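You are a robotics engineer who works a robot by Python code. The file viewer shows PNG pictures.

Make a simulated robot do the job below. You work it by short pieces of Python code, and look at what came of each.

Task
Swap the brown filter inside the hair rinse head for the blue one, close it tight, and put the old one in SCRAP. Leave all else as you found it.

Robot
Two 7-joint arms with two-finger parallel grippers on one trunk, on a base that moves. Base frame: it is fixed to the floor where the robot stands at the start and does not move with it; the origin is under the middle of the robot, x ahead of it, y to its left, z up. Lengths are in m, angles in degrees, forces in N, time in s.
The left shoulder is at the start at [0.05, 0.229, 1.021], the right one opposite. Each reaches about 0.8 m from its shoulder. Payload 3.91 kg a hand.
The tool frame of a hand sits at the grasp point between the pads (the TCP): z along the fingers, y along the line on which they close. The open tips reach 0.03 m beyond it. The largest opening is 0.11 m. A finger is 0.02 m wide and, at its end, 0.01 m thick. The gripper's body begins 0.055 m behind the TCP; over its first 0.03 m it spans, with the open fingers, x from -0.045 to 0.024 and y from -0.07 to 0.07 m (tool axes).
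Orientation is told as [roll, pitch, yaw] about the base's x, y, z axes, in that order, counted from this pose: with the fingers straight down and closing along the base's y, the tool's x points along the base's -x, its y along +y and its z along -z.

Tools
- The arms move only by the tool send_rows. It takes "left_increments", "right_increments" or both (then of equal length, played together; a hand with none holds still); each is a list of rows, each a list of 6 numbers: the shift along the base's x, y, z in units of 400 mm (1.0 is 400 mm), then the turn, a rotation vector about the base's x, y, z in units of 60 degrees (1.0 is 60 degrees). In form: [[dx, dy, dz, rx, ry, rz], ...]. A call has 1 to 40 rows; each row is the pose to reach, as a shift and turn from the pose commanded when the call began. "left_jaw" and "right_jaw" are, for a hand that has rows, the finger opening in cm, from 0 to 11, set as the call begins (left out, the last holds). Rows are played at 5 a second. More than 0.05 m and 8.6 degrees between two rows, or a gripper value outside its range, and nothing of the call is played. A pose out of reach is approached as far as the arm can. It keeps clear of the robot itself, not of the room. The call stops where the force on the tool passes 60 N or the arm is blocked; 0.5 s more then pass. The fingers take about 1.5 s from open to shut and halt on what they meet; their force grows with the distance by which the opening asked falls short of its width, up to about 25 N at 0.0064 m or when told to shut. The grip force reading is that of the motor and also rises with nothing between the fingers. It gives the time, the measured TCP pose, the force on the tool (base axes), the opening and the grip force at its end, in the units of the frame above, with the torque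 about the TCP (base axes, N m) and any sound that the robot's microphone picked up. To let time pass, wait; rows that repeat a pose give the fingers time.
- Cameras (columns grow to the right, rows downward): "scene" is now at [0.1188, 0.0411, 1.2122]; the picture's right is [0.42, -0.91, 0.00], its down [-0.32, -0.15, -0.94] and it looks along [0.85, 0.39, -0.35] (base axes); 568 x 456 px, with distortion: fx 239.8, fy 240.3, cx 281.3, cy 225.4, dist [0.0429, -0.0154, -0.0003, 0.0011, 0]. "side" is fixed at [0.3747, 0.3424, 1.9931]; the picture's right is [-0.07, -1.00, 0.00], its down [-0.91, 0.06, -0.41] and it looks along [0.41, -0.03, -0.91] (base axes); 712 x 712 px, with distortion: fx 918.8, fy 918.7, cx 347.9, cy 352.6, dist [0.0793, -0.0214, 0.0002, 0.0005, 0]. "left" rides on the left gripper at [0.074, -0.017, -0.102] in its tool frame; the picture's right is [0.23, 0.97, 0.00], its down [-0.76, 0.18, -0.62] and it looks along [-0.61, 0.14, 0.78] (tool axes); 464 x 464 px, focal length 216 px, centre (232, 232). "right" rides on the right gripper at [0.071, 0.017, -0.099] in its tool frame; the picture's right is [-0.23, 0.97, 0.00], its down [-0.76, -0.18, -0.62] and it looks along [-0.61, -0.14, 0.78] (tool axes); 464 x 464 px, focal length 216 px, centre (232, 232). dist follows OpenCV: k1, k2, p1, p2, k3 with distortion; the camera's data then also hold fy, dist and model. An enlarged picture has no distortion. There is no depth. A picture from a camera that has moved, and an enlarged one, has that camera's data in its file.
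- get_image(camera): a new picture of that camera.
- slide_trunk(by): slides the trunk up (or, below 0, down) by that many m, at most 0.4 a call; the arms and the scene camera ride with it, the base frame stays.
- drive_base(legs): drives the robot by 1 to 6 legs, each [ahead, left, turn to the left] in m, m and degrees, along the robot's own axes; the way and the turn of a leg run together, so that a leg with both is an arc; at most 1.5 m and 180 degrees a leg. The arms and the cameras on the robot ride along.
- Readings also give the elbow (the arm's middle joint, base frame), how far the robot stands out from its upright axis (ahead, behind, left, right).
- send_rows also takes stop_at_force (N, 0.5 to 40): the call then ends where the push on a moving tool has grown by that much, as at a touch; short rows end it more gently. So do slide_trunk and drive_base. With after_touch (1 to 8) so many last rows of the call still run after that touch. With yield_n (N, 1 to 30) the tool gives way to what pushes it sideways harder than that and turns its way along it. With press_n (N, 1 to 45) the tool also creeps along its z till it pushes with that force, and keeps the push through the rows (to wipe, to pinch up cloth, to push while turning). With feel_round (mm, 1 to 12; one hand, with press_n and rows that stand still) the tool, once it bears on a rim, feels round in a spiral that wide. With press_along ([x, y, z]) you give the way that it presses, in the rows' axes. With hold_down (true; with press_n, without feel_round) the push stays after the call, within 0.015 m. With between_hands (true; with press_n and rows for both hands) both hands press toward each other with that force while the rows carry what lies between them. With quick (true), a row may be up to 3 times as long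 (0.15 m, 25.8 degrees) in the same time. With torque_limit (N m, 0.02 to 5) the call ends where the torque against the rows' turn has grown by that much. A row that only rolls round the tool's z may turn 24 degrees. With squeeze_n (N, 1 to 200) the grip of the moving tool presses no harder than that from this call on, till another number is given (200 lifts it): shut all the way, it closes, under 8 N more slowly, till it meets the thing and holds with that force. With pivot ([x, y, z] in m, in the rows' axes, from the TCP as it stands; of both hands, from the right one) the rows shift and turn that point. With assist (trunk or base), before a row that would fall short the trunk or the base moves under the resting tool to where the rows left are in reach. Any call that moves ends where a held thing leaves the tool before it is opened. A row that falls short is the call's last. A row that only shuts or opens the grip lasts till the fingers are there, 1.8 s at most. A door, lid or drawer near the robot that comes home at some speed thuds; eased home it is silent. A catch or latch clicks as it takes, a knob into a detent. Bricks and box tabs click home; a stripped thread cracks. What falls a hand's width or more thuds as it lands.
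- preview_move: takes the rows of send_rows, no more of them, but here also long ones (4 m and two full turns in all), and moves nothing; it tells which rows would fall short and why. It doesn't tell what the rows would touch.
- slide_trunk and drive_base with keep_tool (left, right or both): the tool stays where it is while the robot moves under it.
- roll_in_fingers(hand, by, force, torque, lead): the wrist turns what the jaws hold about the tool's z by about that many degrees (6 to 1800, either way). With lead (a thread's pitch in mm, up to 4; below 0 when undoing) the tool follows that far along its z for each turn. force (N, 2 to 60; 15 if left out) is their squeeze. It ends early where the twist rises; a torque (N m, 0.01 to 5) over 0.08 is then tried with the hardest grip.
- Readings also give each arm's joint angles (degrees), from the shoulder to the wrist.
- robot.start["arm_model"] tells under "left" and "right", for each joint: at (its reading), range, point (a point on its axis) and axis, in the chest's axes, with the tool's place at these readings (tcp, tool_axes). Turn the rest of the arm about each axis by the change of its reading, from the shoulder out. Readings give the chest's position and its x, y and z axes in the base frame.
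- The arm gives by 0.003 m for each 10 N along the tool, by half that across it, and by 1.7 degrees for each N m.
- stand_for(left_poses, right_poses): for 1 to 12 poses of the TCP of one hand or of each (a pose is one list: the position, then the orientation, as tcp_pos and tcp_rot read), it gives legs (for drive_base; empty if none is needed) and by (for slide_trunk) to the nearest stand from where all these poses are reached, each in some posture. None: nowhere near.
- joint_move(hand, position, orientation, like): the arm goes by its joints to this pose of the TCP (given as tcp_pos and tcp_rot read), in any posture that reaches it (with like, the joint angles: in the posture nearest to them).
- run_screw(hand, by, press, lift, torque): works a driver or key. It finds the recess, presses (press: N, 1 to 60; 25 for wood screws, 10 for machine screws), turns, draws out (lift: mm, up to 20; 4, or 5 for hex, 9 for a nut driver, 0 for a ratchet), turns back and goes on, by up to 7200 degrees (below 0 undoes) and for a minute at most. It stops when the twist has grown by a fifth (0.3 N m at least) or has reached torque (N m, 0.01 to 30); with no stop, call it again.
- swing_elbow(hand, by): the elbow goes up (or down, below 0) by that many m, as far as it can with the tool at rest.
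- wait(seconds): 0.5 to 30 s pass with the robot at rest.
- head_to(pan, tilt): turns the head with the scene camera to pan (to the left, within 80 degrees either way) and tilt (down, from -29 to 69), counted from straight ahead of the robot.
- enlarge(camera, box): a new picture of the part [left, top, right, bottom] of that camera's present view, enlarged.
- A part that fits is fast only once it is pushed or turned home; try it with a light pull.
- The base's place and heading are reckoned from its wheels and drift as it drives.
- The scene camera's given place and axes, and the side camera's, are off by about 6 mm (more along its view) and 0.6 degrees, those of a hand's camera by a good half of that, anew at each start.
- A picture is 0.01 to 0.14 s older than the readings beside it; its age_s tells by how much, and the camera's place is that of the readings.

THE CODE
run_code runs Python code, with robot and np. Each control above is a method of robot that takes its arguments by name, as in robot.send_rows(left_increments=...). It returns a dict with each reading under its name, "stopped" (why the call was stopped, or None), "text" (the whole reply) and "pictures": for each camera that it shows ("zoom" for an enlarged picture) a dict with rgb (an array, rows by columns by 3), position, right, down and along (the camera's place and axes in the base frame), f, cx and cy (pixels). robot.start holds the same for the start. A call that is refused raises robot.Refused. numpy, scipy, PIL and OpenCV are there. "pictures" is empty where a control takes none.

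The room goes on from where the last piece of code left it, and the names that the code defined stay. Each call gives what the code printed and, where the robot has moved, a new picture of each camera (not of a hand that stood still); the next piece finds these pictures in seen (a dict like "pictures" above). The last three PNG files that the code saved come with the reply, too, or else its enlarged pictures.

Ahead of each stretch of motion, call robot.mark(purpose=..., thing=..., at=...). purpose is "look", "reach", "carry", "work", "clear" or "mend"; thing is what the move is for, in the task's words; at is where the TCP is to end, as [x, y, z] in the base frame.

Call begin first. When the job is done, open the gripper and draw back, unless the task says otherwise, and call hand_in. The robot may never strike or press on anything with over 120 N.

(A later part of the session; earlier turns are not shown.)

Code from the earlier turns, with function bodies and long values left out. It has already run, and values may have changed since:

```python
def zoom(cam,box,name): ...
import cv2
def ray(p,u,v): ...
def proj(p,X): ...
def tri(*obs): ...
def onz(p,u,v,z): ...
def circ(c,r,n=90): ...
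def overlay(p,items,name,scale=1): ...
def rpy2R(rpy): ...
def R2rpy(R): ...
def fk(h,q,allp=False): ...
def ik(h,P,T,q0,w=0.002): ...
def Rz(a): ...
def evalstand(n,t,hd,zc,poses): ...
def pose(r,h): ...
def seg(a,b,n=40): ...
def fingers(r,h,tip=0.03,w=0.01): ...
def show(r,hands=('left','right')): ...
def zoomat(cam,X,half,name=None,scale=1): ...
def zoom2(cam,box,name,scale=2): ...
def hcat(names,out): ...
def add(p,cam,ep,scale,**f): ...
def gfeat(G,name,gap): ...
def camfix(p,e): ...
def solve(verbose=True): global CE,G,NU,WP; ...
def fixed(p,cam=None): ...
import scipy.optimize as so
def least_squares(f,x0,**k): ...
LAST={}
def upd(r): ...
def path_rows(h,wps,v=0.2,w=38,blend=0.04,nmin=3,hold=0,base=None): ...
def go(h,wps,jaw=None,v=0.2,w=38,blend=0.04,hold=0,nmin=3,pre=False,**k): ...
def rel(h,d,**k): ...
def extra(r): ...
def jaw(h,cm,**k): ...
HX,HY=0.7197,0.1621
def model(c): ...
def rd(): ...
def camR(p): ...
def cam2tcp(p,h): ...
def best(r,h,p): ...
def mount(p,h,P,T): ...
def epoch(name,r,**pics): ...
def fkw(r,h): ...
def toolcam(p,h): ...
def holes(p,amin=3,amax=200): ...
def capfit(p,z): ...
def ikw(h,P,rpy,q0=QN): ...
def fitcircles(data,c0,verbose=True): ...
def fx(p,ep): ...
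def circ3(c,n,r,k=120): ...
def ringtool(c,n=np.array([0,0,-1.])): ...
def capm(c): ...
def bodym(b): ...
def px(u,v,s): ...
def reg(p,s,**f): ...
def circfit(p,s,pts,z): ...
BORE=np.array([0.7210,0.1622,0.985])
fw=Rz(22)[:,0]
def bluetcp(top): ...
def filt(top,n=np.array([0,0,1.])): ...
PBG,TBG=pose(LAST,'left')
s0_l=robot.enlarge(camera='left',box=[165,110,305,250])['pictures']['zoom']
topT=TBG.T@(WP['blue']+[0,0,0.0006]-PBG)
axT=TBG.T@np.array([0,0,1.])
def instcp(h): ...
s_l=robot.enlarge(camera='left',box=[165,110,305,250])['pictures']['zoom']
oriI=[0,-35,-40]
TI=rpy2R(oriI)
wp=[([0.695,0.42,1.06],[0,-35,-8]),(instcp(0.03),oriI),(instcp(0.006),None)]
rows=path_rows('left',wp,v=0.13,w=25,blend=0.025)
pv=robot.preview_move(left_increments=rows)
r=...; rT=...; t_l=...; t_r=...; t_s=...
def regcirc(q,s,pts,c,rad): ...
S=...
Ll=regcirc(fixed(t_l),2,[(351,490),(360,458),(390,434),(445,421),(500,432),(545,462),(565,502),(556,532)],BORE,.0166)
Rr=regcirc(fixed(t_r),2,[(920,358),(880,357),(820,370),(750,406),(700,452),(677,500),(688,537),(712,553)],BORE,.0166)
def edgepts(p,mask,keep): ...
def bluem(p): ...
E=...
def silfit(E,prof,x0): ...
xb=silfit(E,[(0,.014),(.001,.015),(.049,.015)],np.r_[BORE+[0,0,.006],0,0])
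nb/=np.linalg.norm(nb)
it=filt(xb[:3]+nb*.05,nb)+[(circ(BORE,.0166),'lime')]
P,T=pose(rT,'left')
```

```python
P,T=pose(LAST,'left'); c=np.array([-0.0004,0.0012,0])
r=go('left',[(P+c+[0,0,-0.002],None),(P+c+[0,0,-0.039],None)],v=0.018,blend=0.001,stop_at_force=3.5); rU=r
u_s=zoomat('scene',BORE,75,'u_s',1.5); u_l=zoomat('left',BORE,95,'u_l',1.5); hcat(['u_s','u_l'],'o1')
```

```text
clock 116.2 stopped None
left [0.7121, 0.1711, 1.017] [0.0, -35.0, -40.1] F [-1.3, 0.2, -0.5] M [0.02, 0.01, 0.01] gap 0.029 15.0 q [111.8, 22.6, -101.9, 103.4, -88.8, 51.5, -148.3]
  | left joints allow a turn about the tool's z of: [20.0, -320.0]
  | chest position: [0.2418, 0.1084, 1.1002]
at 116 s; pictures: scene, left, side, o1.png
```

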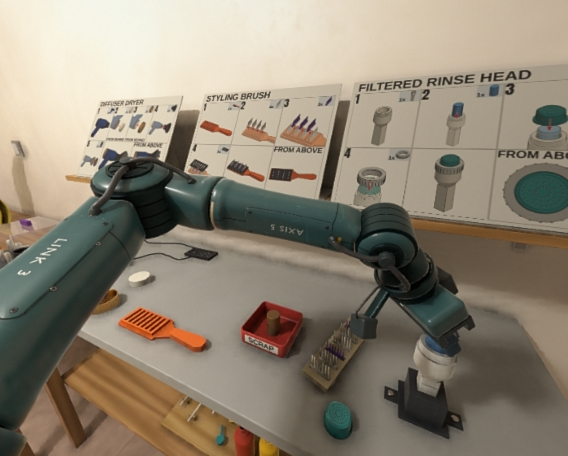

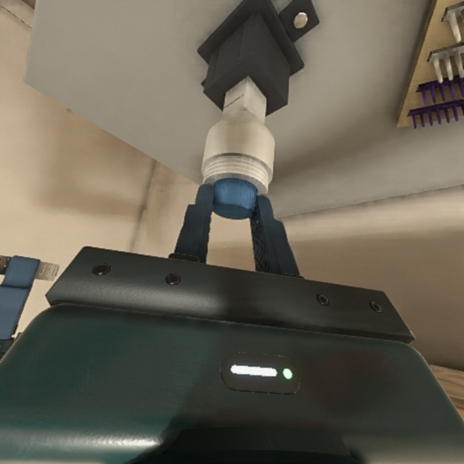

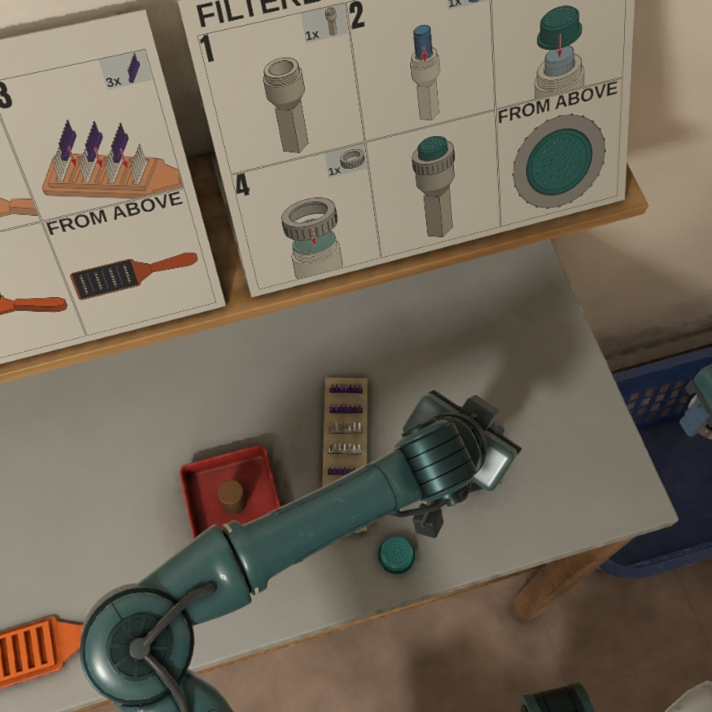

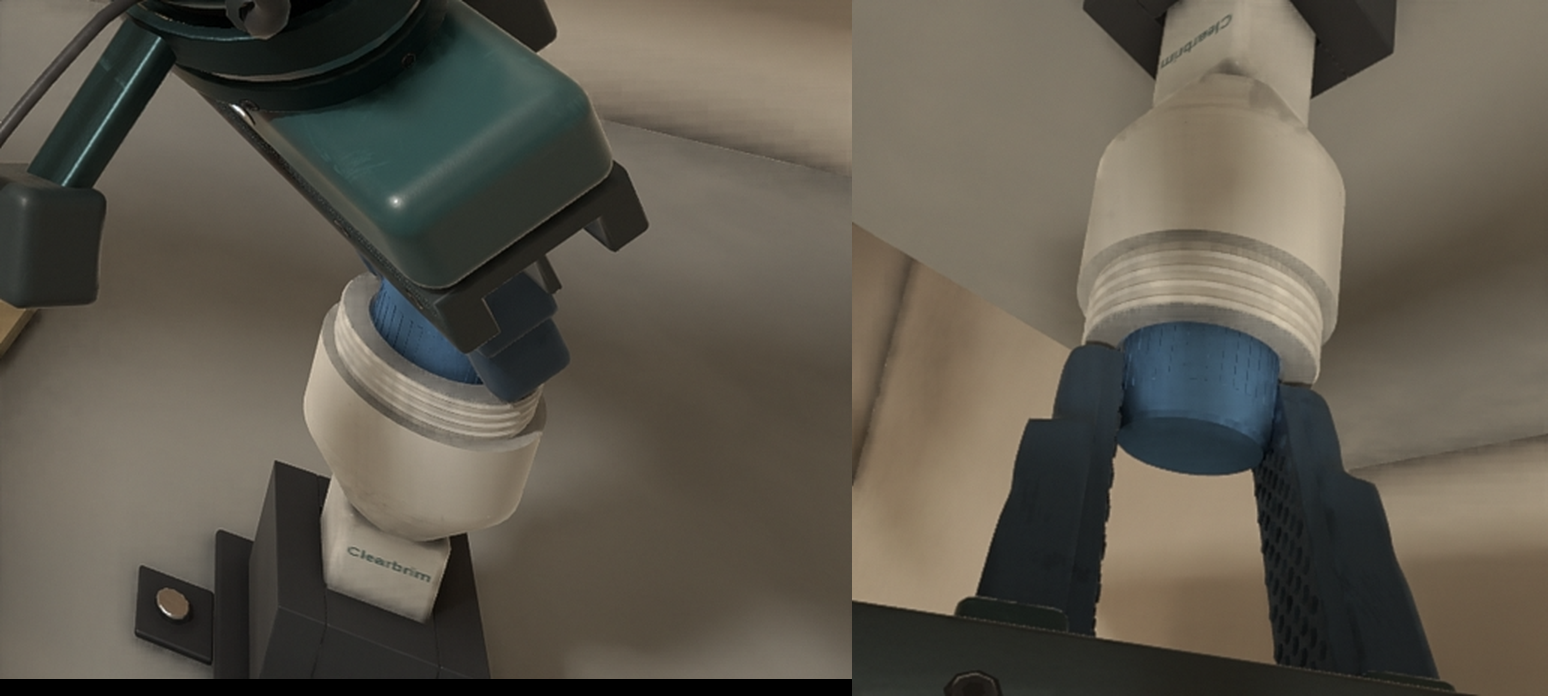

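```python
u_d=zoomat('side',[0.612,0.262,0.865],60); cc=capfit(fixed(u_d),0.8707); print('cap on bench',cc)
CP=cc[0]
P,T=pose(LAST,'left')
robot.mark(purpose='clear',thing='blue filter',at=[float(x) for x in P-T[:,2]*0.035])
r=jaw('left',5.2)
robot.mark(purpose='reach',thing='spray cap of the hair rinse head',at=[float(CP[0]),float(CP[1]),0.886])
wp=[(P-T[:,2]*0.035,None),([0.625,0.25,1.01],[0,-4,7]),([*CP,0.96],[0,0,12.8]),([*CP,0.908],None)]
r=go('left',wp,v=0.12,w=34,blend=0.02); rV=r
v_s=zoomat('scene',[HX,HY,0.98],48,'v_s',2); v_d=zoomat('side',[HX,HY,0.98],60,'v_d',1.5)
v_l=zoomat('left',[*CP,0.87],80); P,T=pose(LAST,'left'); mount(v_l,'left',P,T); cv_=capfit(fixed(v_l),0.8707); print(cv_,cv_[0]-P[:2])
```

```text
numpy/_core/_methods.py:222: RuntimeWarning: Degrees of freedom <= 0 for slice
  ret = _var(a, axis=axis, dtype=dtype, out=out, ddof=ddof,
numpy/_core/_methods.py:180: RuntimeWarning: invalid value encountered in divide
  arrmean = um.true_divide(arrmean, div, out=arrmean,
numpy/_core/_methods.py:214: RuntimeWarning: invalid value encountered in scalar divide
  ret = ret.dtype.type(ret / rcount)
cap on bench (array([0., 0.]), np.float64(0.0), 0, np.float64(nan))
clock 117.0 stopped None
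left [0.712, 0.171, 1.017] [-0.1, -34.9, -39.7] F [-0.1, -0.4, -0.5] M [-0.03, 0.0, 0.0] gap 0.0517 0.1 q [111.9, 22.5, -102.0, 103.5, -89.2, 51.5, -147.4]
  | left_mean force: [-0.13, -0.11, 0.1]
  | right_mean force: [-0.15, -0.14, -0.17]
  | left joints allow a turn about the tool's z of: [20.0, -320.0]
  | chest position: [0.2418, 0.1084, 1.1002]
Traceback (most recent call last):
  File "code50", line 9, in <module>
    r=go('left',wp,v=0.12,w=34,blend=0.02); rV=r
  File "code16", line 31, in go
    r=upd(robot.send_rows(**a,**k)); show(r,(h,)); extra(r); return r
          ~~~~~~~~~~~~~~~^^^^^^^^^
Refused: the rows must be a list of 1 to 40 entries
at 117 s; pictures: scene, left, side, 191_zoom.png
```

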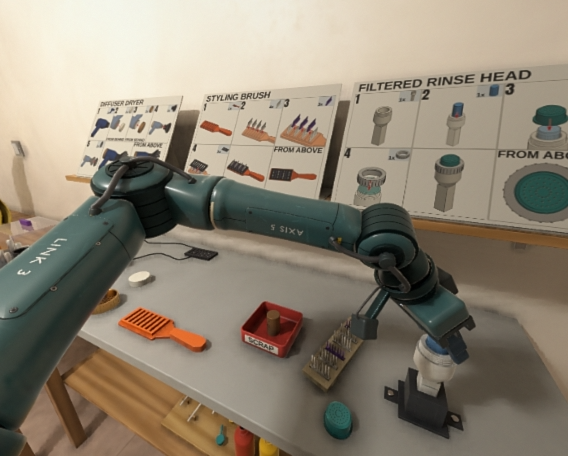

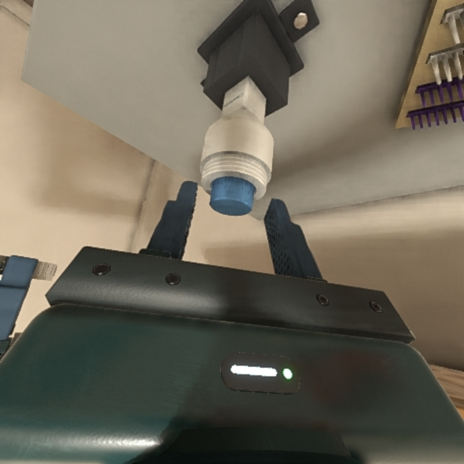

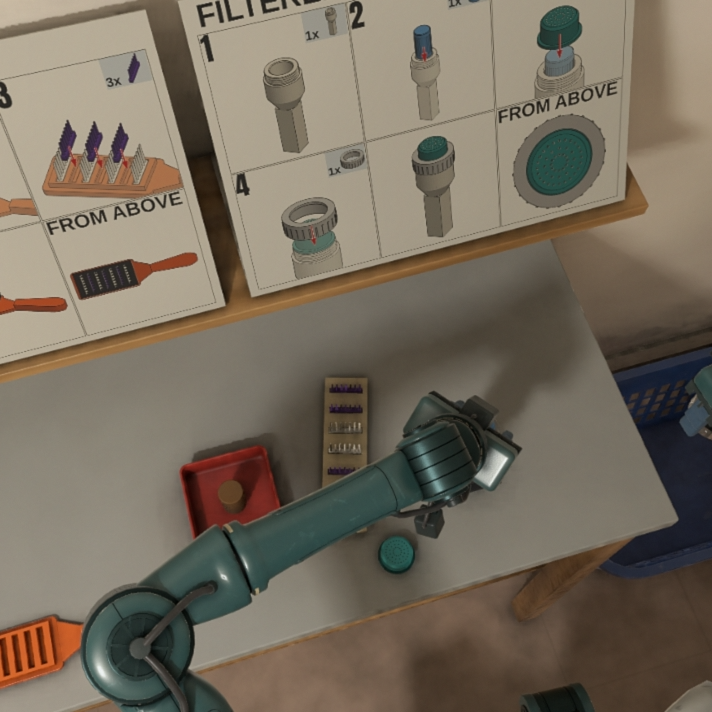

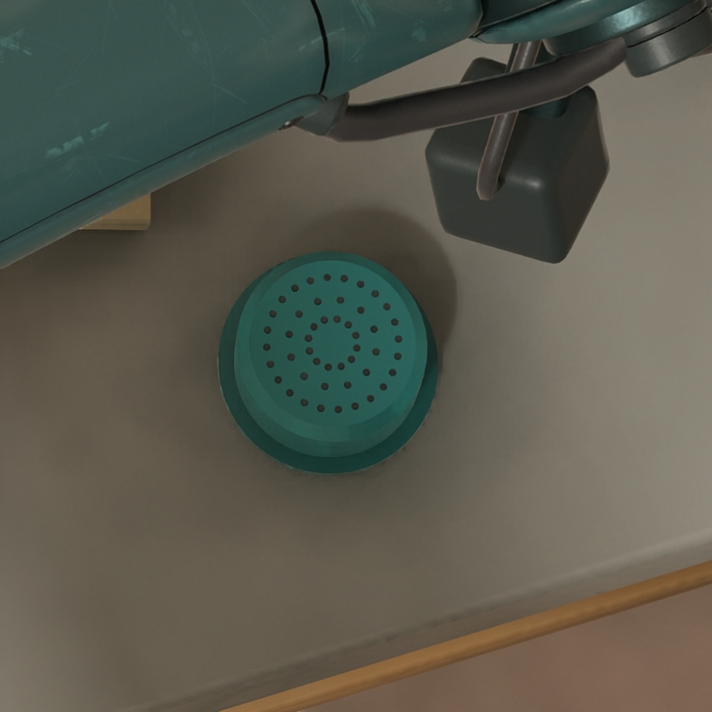

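```python
CP=onz(fixed(u_d),333,343,0.8707)[:2]; print(CP)
assert np.linalg.norm(CP-[0.6123,0.2624])<0.004
P,T=pose(LAST,'left')
robot.mark(purpose='reach',thing='spray cap of the hair rinse head',at=[float(CP[0]),float(CP[1]),0.886])
wp=[(P-T[:,2]*0.035,None),([0.625,0.25,1.01],[0,-4,7]),([*CP,0.96],[0,0,12.8]),([*CP,0.908],None)]
r=go('left',wp,v=0.12,w=34,blend=0.02); rV=r
v_s=zoomat('scene',[HX,HY,0.98],48,'v_s',2); v_d=zoomat('side',[HX,HY,0.98],60,'v_d',1.5)
v_l=zoomat('left',[*CP,0.87],70,'v_l',1.5); P,T=pose(LAST,'left'); mount(v_l,'left',P,T); cv_=capfit(fixed(v_l),0.8707); print(cv_,cv_[0]-P[:2])
```

```text
[0.6124 0.2622]
clock 120.8 stopped None
left [0.6126, 0.2613, 0.9084] [-0.1, 0.0, 12.7] F [0.0, 0.2, -0.1] M [-0.01, 0.01, 0.01] gap 0.0517 0.2 q [113.0, 23.9, -116.2, 110.5, -74.9, 68.0, -101.3]
  | left joints allow a turn about the tool's z of: [70.0, -290.0]
  | chest position: [0.2414, 0.1085, 1.099]
(array([0.6137, 0.2622]), np.float64(0.013542455581072102), 24, np.float64(1.196804858698161e-05)) [0.0011 0.0009]
at 121 s; pictures: scene, left, side, v_s.png, v_d.png, v_l.png
```

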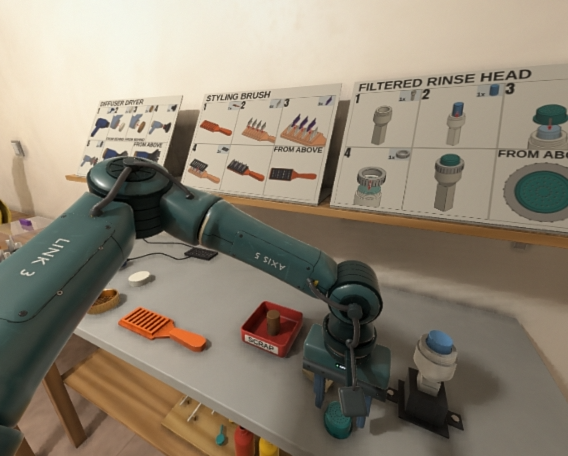

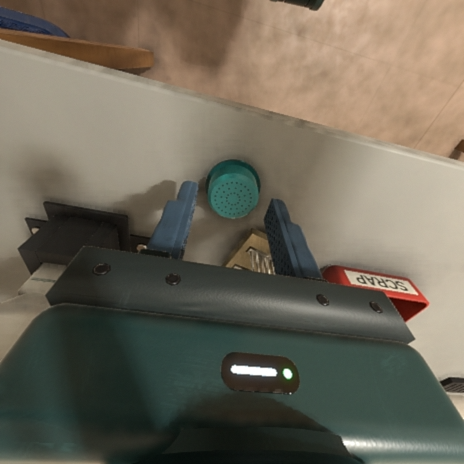

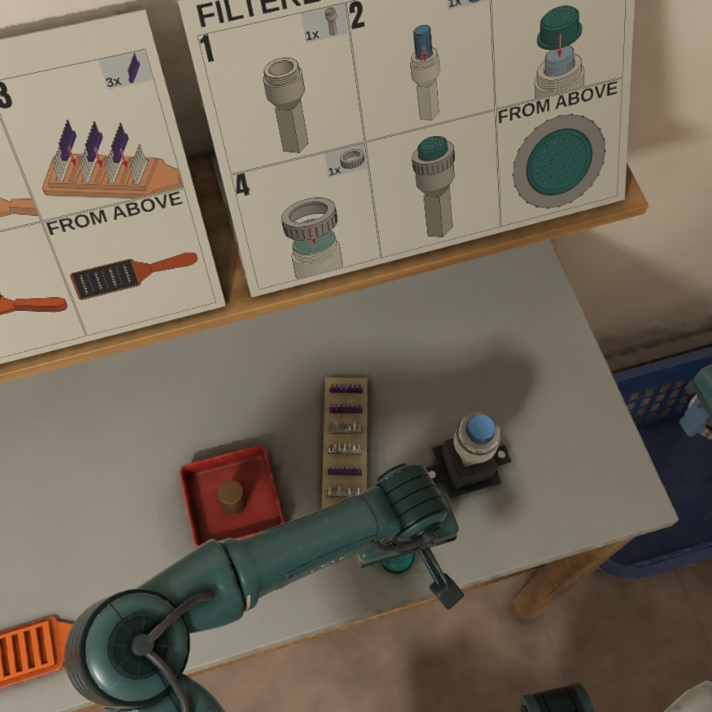

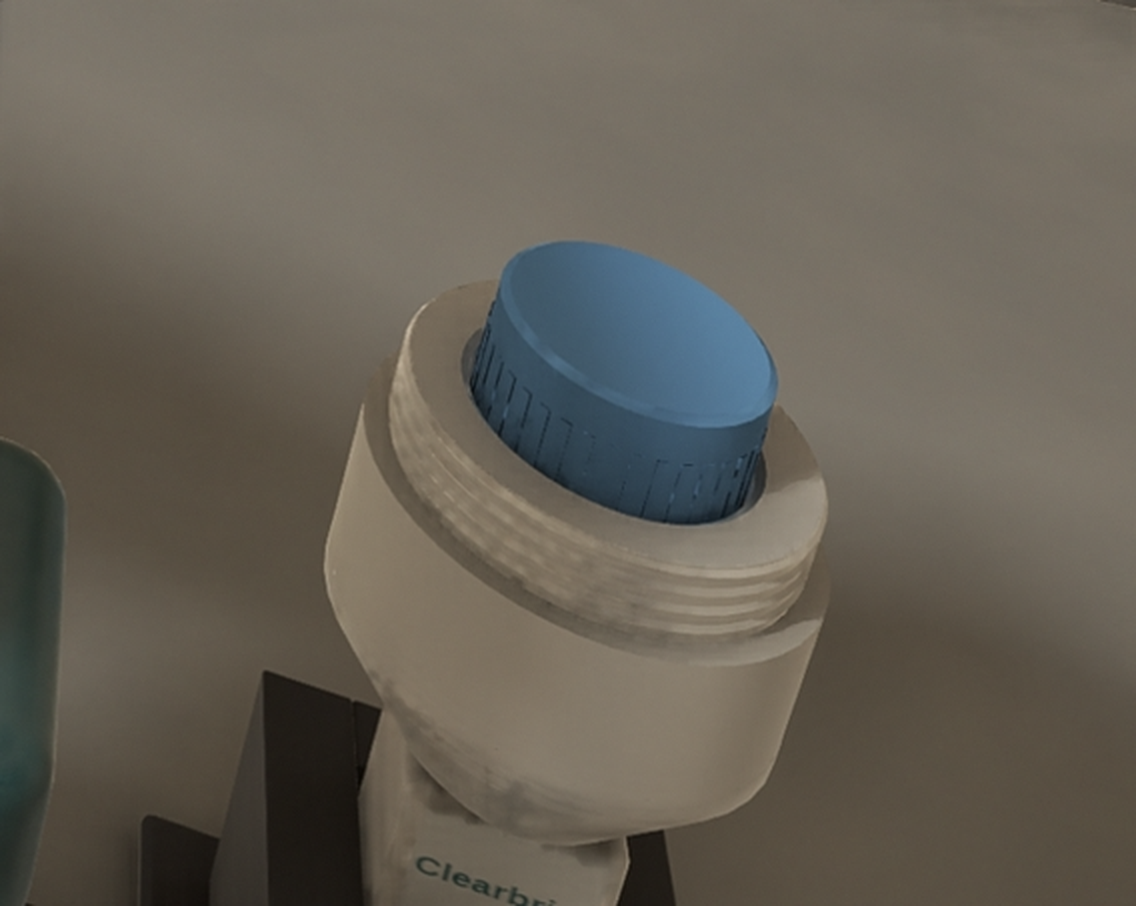

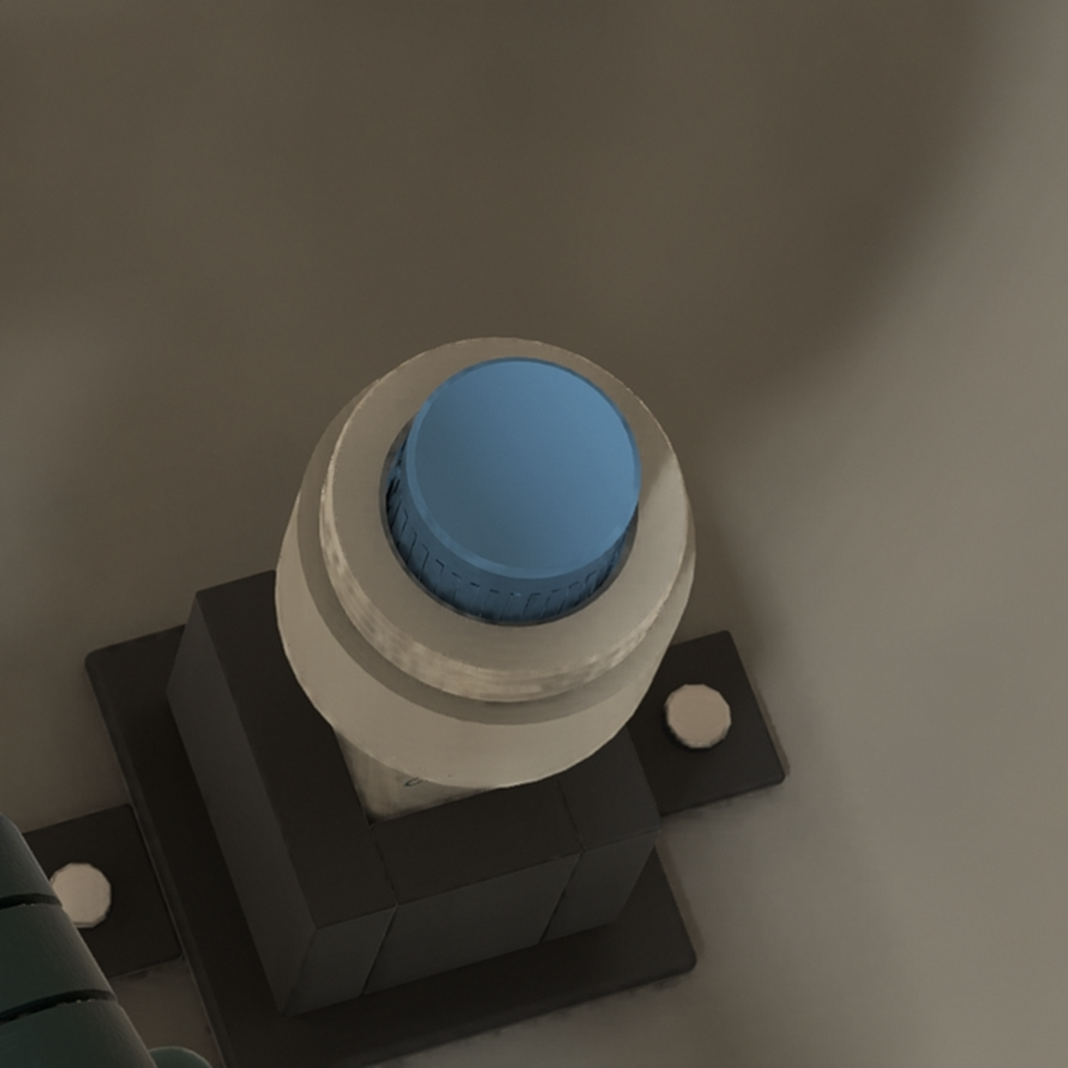

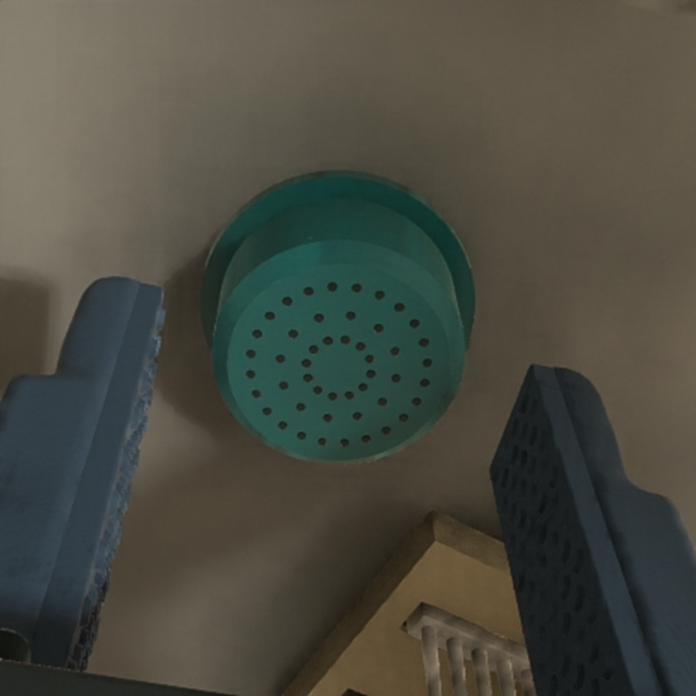

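```python
Dd=reg(v_d,1.5,boltR=(699,715)); S=reg(v_s,2,blkLB=(266,670))
FT,e=tri((S,*px(642,328,2)),(Dd,*px(524,465,1.5))); print('blue top',FT,e)
bo=circfit(Dd,1.5,[(404,428),(380,497),(398,558),(450,607),(520,627),(590,604),(629,558),(639,520)],0.985); print(bo)
BORE=np.r_[bo[0],0.985]; assert np.linalg.norm(BORE[:2]-[0.721,0.1622])<0.002
r=rel('left',[0.0005,0.0007,-0.0218],v=0.06)
r=jaw('left',0,squeeze_n=15)
assert 0.036<r['left_finger_gap']<0.041
robot.mark(purpose='carry',thing='spray cap of the hair rinse head',at=[float(BORE[0]),float(BORE[1]),1.021])
P,T=pose(LAST,'left')
r=go('left',[([*P[:2],0.99],None),([0.66,0.22,1.062],None),([*BORE[:2],1.062],[0,0,12.8]),([*BORE[:2],1.041],None)],v=0.11,blend=0.025); rW=r
w_s=zoomat('scene',BORE+[0,0,.01],55,'w_s',2); w_l=zoomat('left',BORE+[0,0,.02],70,'w_l',2); w_r=zoomat('right',BORE,50,'w_r',2)
print(capfit(toolcam(w_l,'left'),0.015))
```

```text
reg shift mm [[-0.    0.04 -0.01]]
reg shift mm [[-0.05  0.13 -0.05]]
blue top [0.7209 0.1624 0.9988] [0.0002, 0.0002]
(array([0.7206, 0.1626]), np.float64(0.01671997543034939))
clock 122.0 stopped None
left [0.6132, 0.2626, 0.8852] [-0.1, 0.0, 12.7] F [0.0, 0.2, -0.4] M [0.02, -0.01, 0.03] gap 0.0517 0.0 q [110.5, 23.3, -117.7, 110.1, -77.7, 66.1, -100.6]
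  | left joints allow a turn about the tool's z of: [70.0, -290.0]
  | chest position: [0.2414, 0.1085, 1.099]
clock 123.1 stopped None
left [0.6132, 0.2626, 0.885] [-0.1, 0.0, 12.7] F [-0.8, 0.9, -0.4] M [-0.01, 0.01, 0.01] gap 0.0383 14.6 q [110.5, 23.3, -117.7, 110.1, -77.7, 66.1, -100.6]
  | left_mean force: [0.27, -0.09, 0.07]
  | right_mean force: [0.1, 0.13, 0.01]
  | left joints allow a turn about the tool's z of: [70.0, -290.0]
  | chest position: [0.2415, 0.1085, 1.099]
clock 126.7 stopped None
left [0.7195, 0.1646, 1.0414] [-0.1, 0.0, 12.7] F [-0.6, 0.3, 0.4] M [-0.02, -0.01, 0.0] gap 0.0382 15.1 q [117.0, -0.3, -105.4, 67.7, -59.2, 87.1, -116.6]
  | left joints allow a turn about the tool's z of: [60.0, -310.0]
  | chest position: [0.2415, 0.1085, 1.0995]
(array([ 0.0006, -0.0001]), np.float64(0.013483877542426675), 24, np.float64(1.2292961798891937e-05))
at 127 s; pictures: scene, left, side, w_s.png, w_l.png, w_r.png
```

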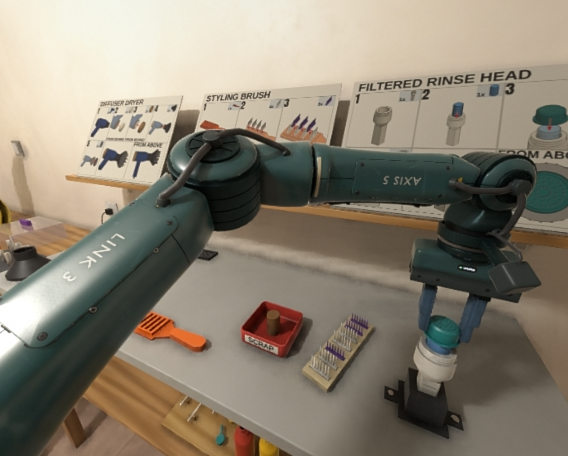

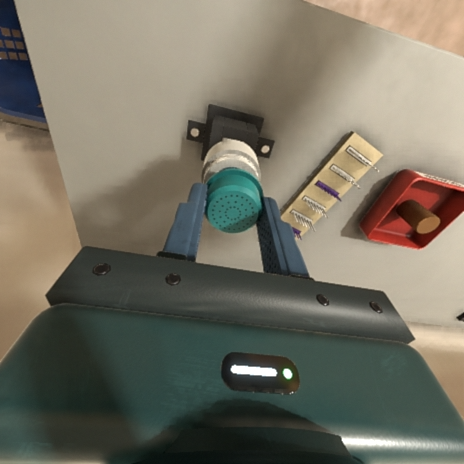

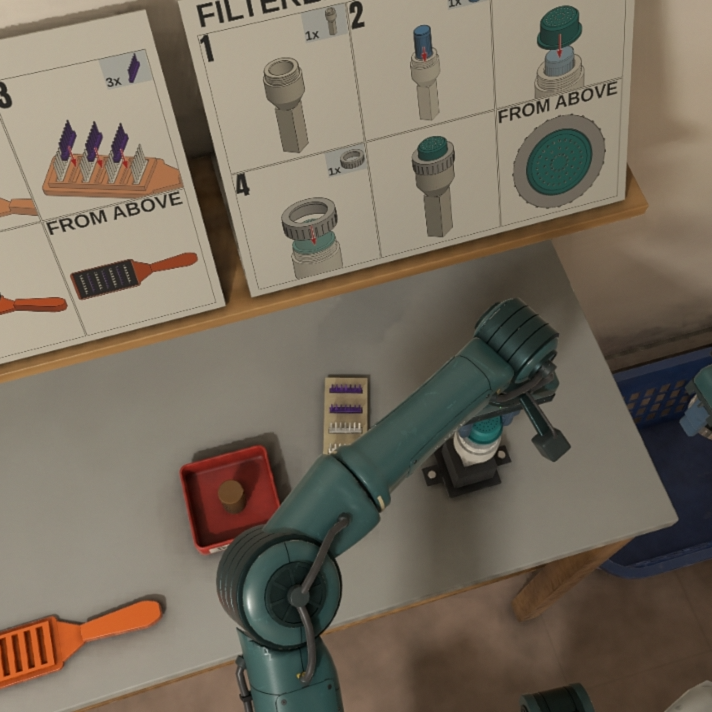

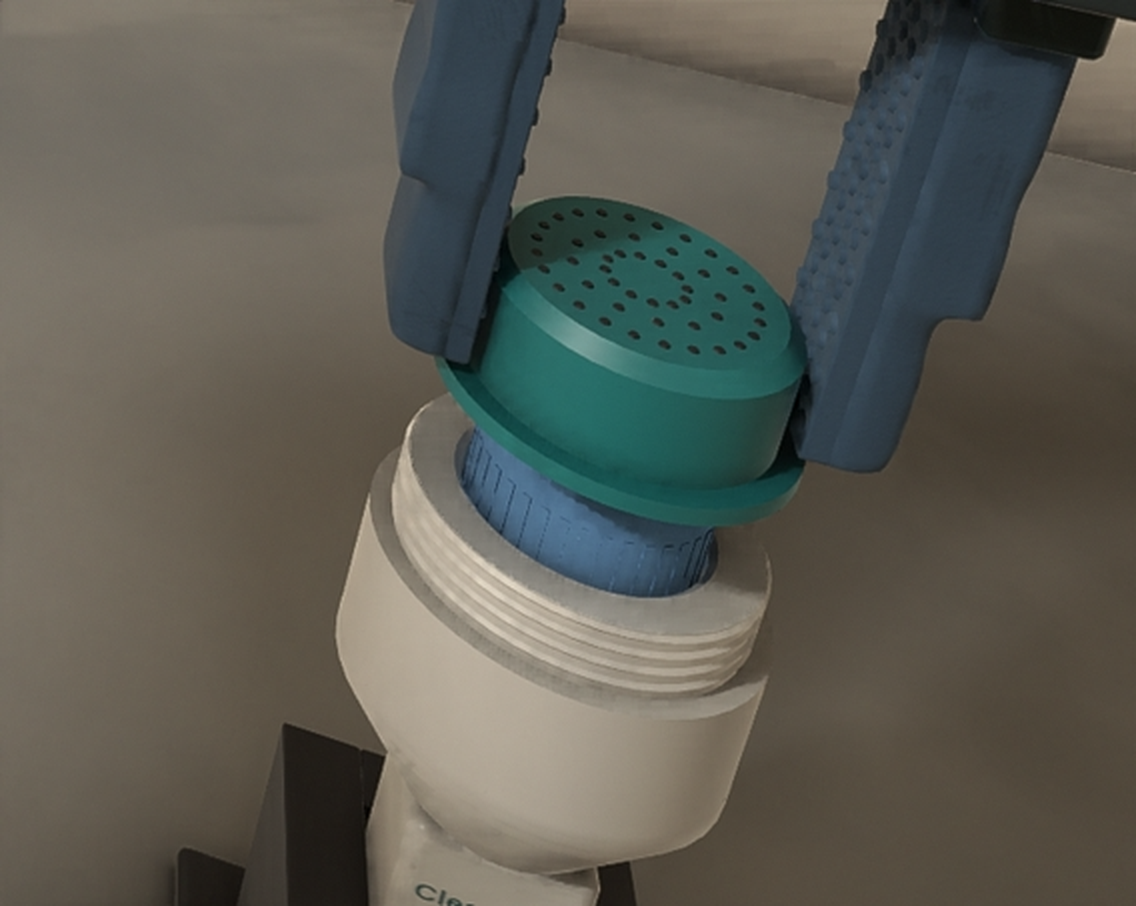

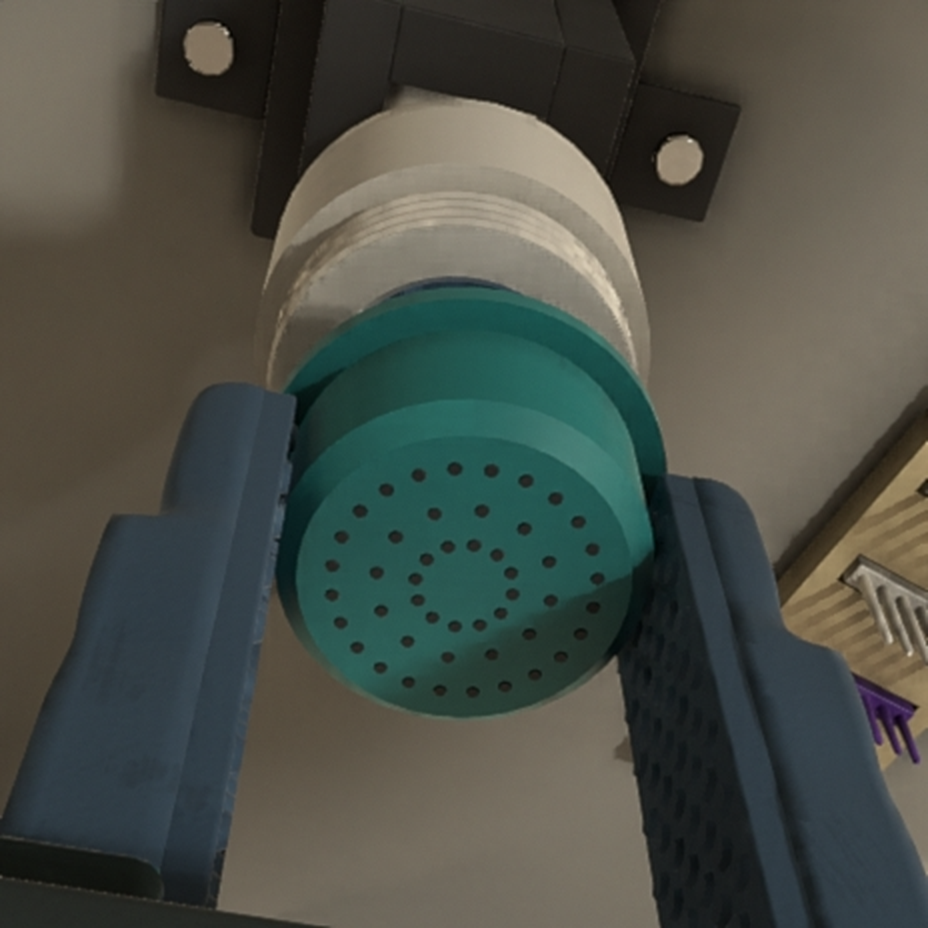

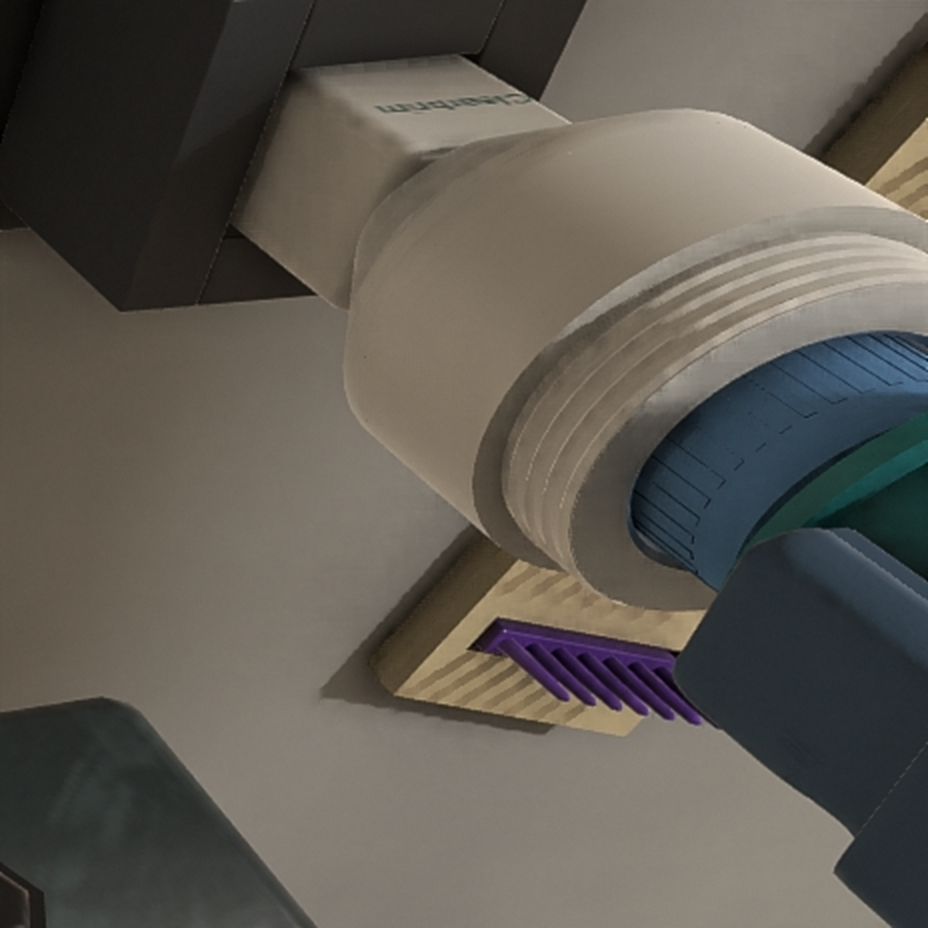

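```python
mount(w_l,'left',*pose(rW,'left')); mount(w_r,'right',*pose(rW,'right'))
Ll=reg(w_l,2,boltL=(679,159),boltR=(209,48),blkL=(635,61)); S=reg(w_s,2,blkLB=(286,723))
cT,e=tri((S,*px(646,279,2)),(Ll,*px(464,587,2))); print(cT,e,(cT-BORE)*1000)
Rr=regcirc(fixed(w_r),2,[(920,334),(880,331),(810,345),(730,387),(665,441),(630,500),(640,545),(680,568)],BORE,.0166)
overlay(Rr,capm(cT)+[(circ(BORE,.0166),'lime')],'o1',2)
```

```text
reg shift mm [[ 0.67 -0.9  -0.11]
 [ 0.48 -1.42  0.19]
 [ 0.74 -1.02 -0.1 ]]
reg shift mm [[-0.05  0.16 -0.04]]
[0.7197 0.1633 1.0263] [0.0, 0.0] [-0.9438  0.6883 41.3418]
reg [ 0.9991 -2.2699] 0.15 0.01
at 127 s; pictures: o1.png
```

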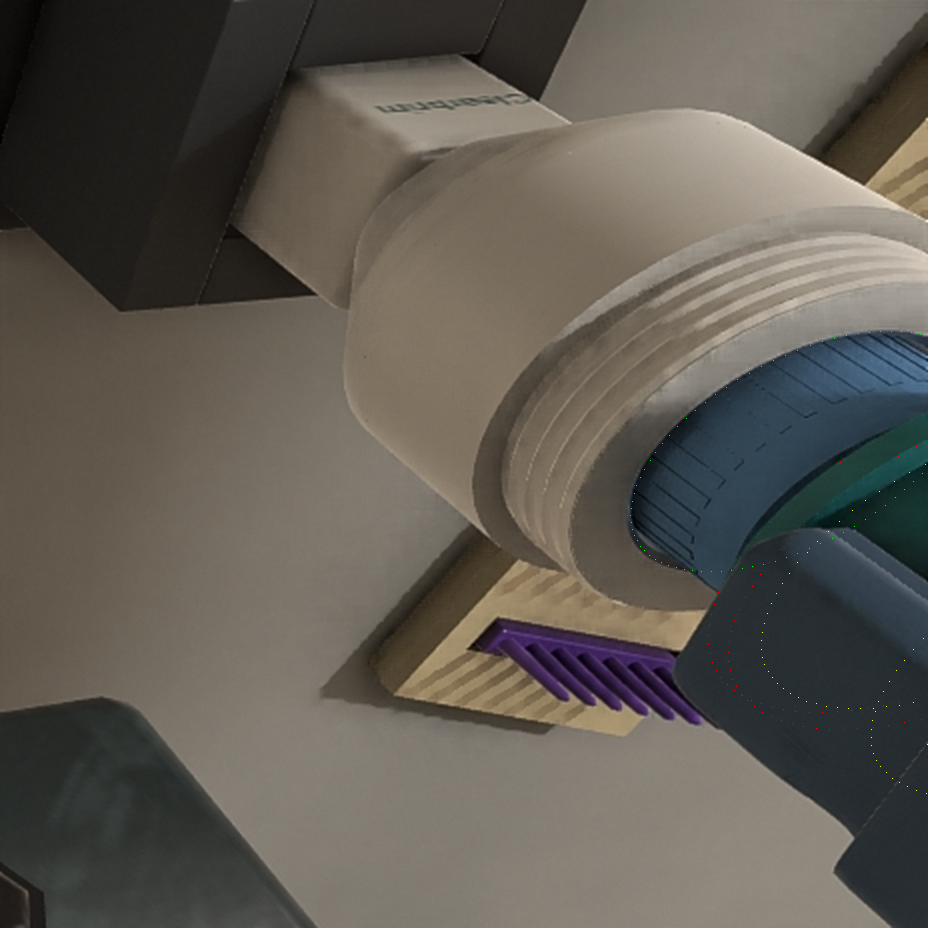

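```python
P,T=pose(LAST,'left'); c=np.array([0.001,-0.0008,0])
r=go('left',[(P+c+[0,0,-0.002],None),(P+c+[0,0,-0.022],None)],v=0.012,blend=0.001,stop_at_force=2.5); rX=r
x_s=zoomat('scene',BORE+[0,0,.0],55,'x_s',2); x_l=zoomat('left',BORE+[0,0,.0],85,'x_l',2)
```

```text
clock 129.3 stopped None
left [0.7211, 0.1633, 1.0198] [-0.1, 0.0, 12.7] F [0.6, 0.2, 0.9] M [-0.03, 0.0, 0.02] gap 0.0382 14.8 q [115.1, -0.4, -106.3, 68.8, -60.6, 85.0, -115.9]
  | left joints allow a turn about the tool's z of: [60.0, -310.0]
  | chest position: [0.2413, 0.1085, 1.0995]
at 129 s; pictures: scene, left, side, x_s.png, x_l.png
```

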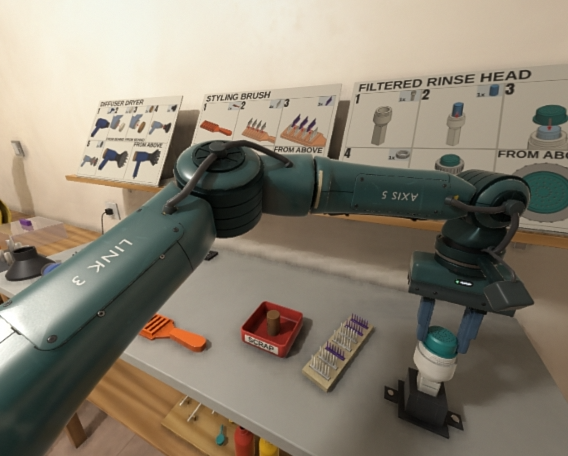

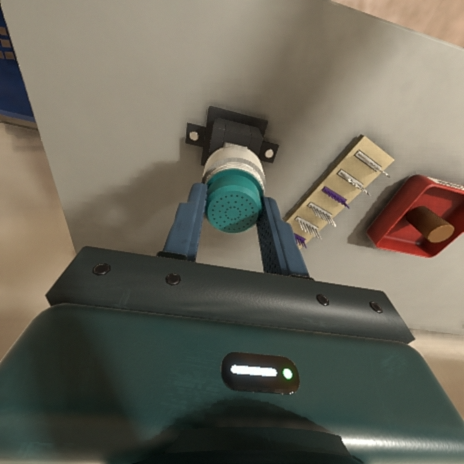

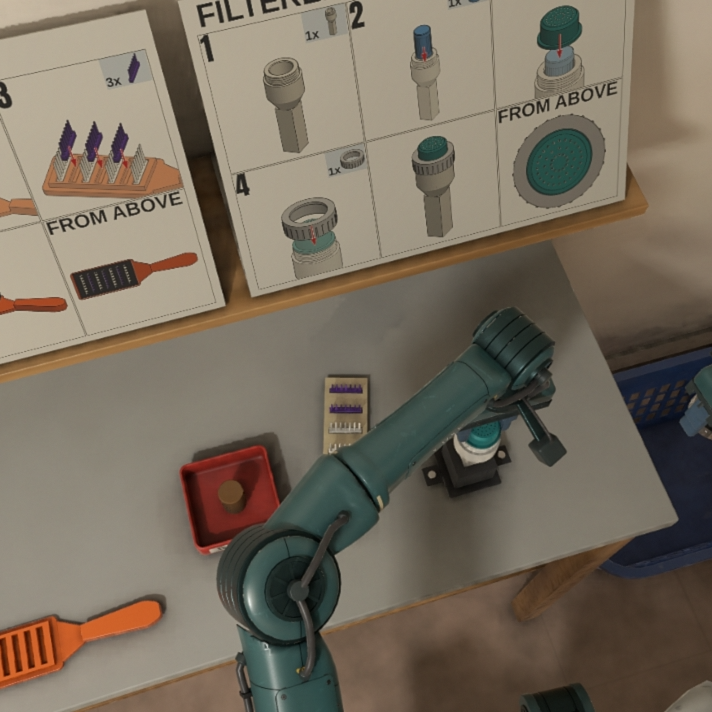

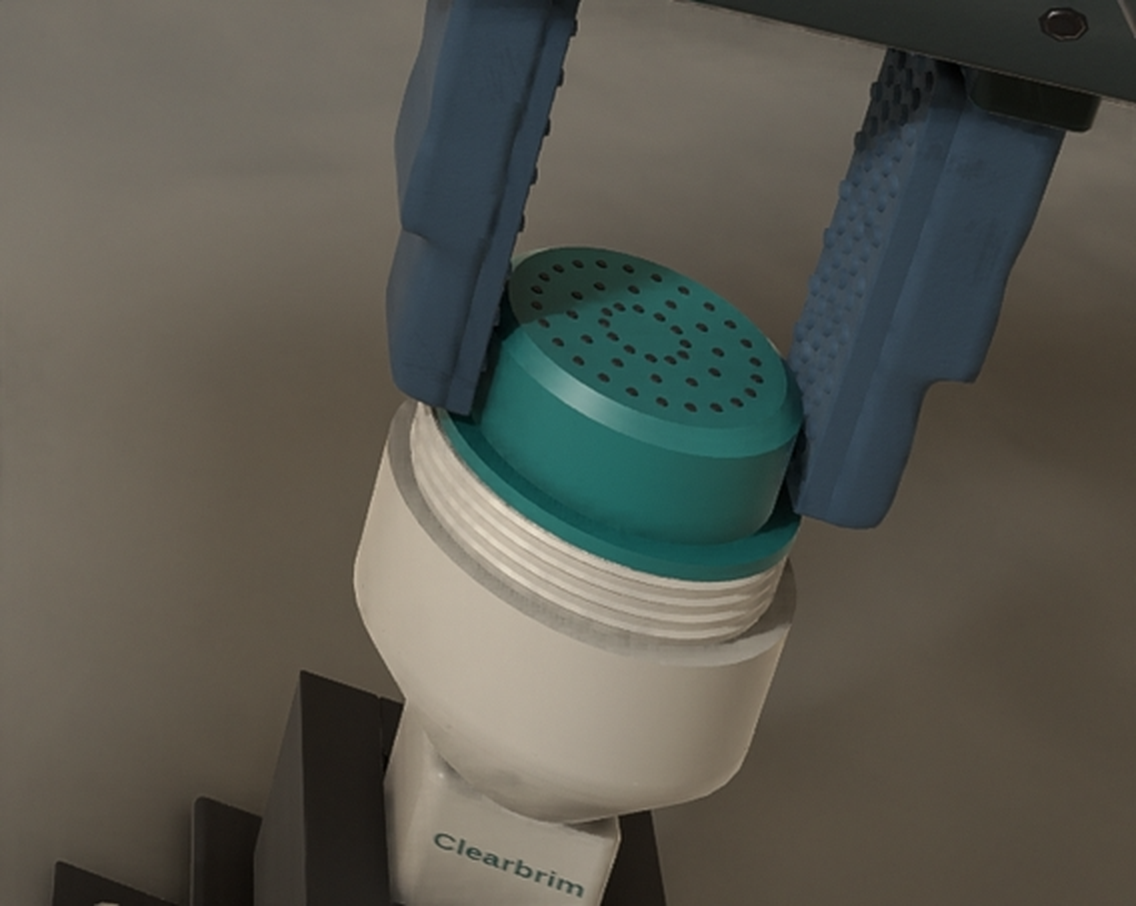

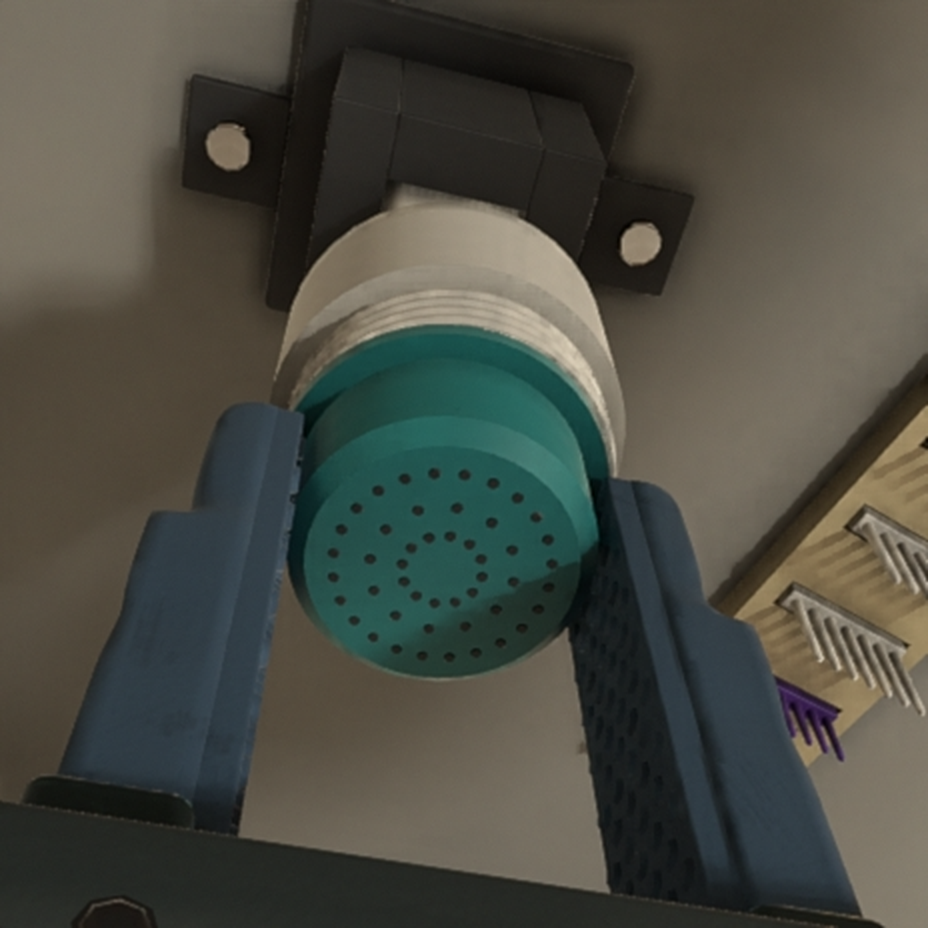

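```python
mount(x_l,'left',*pose(rX,'left'))
Ll=reg(x_l,2,boltL=(640,244),boltR=(228,147),blkL=(606,162)); S=reg(x_s,2,blkLB=(303,670))
cT,e=tri((S,*px(644,333,2)),(Ll,*px(443,570,2))); print(cT,e,(cT-BORE)*1000)
assert np.linalg.norm((cT-BORE)[:2])<0.0009 and abs(cT[2]-1.006)<0.001
P,T=pose(LAST,'left')
robot.mark(purpose='clear',thing='spray cap of the hair rinse head',at=[0.635,0.41,1.09])
r=jaw('left',5.4)
r=go('left',[(P+[0,0,0.05],None),([0.635,0.41,1.09],[0,0,-22])],v=0.13,blend=0.015)
robot.mark(purpose='carry',thing='ring of the hair rinse head',at=[float(cT[0]),float(cT[1]),1.01])
r=go('right',[([*cT[:2],1.07],[0,0,30]),([*cT[:2],1.039],None)],v=0.09,blend=0.015); rY=r
y_s=zoomat('scene',BORE+[0,0,.01],55,'y_s',2); y_r=zoomat('right',BORE+[0,0,.0],100,'y_r',2); y_l=zoomat('left',BORE+[0,0,.01],50,'y_l',2)
```

```text
reg shift mm [[ 0.82 -0.82 -0.07]
 [ 0.78 -1.4   0.28]
 [ 1.04 -0.89 -0.03]]
reg shift mm [[-0.11  0.06 -0.11]]
[0.7208 0.162  1.0059] [0.0002, 0.0002] [ 0.2312 -0.6656 20.8992]
clock 129.9 stopped None
left [0.7219, 0.1615, 1.0186] [-0.1, 0.0, 12.7] F [0.1, -0.7, 0.2] M [0.01, 0.03, -0.01] gap 0.0545 0.0 q [115.0, -0.4, -106.3, 68.9, -60.7, 84.9, -115.9]
  | left_mean force: [0.35, -0.03, 0.82]
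  | right_mean force: [-0.24, 0.19, -0.27]
  | left joints allow a turn about the tool's z of: [60.0, -310.0]
  | chest position: [0.2414, 0.1085, 1.0995]
clock 133.3 stopped None
left [0.6345, 0.4104, 1.0903] [0.0, -0.3, -21.8] F [-1.0, 0.2, -0.6] M [-0.03, -0.01, -0.03] gap 0.0545 0.1 q [123.1, 43.5, -102.0, 96.0, -65.4, 98.5, -162.8]
  | left joints allow a turn about the tool's z of: [10.0, -350.0]
  | chest position: [0.2414, 0.1086, 1.0995]
clock 137.3 stopped None
right [0.7223, 0.1633, 1.0405] [0.0, -0.1, 30.0] F [0.3, -0.3, 0.1] M [0.03, 0.01, -0.02] gap 0.0547 24.0 q [106.2, 19.8, -88.9, 83.5, -75.5, 97.9, -132.1]
  | right joints allow a turn about the tool's z of: [330.0, -40.0]
  | chest position: [0.2414, 0.1086, 1.0994]
at 137 s; pictures: scene, right, left, side, y_s.png, y_r.png, y_l.png
```

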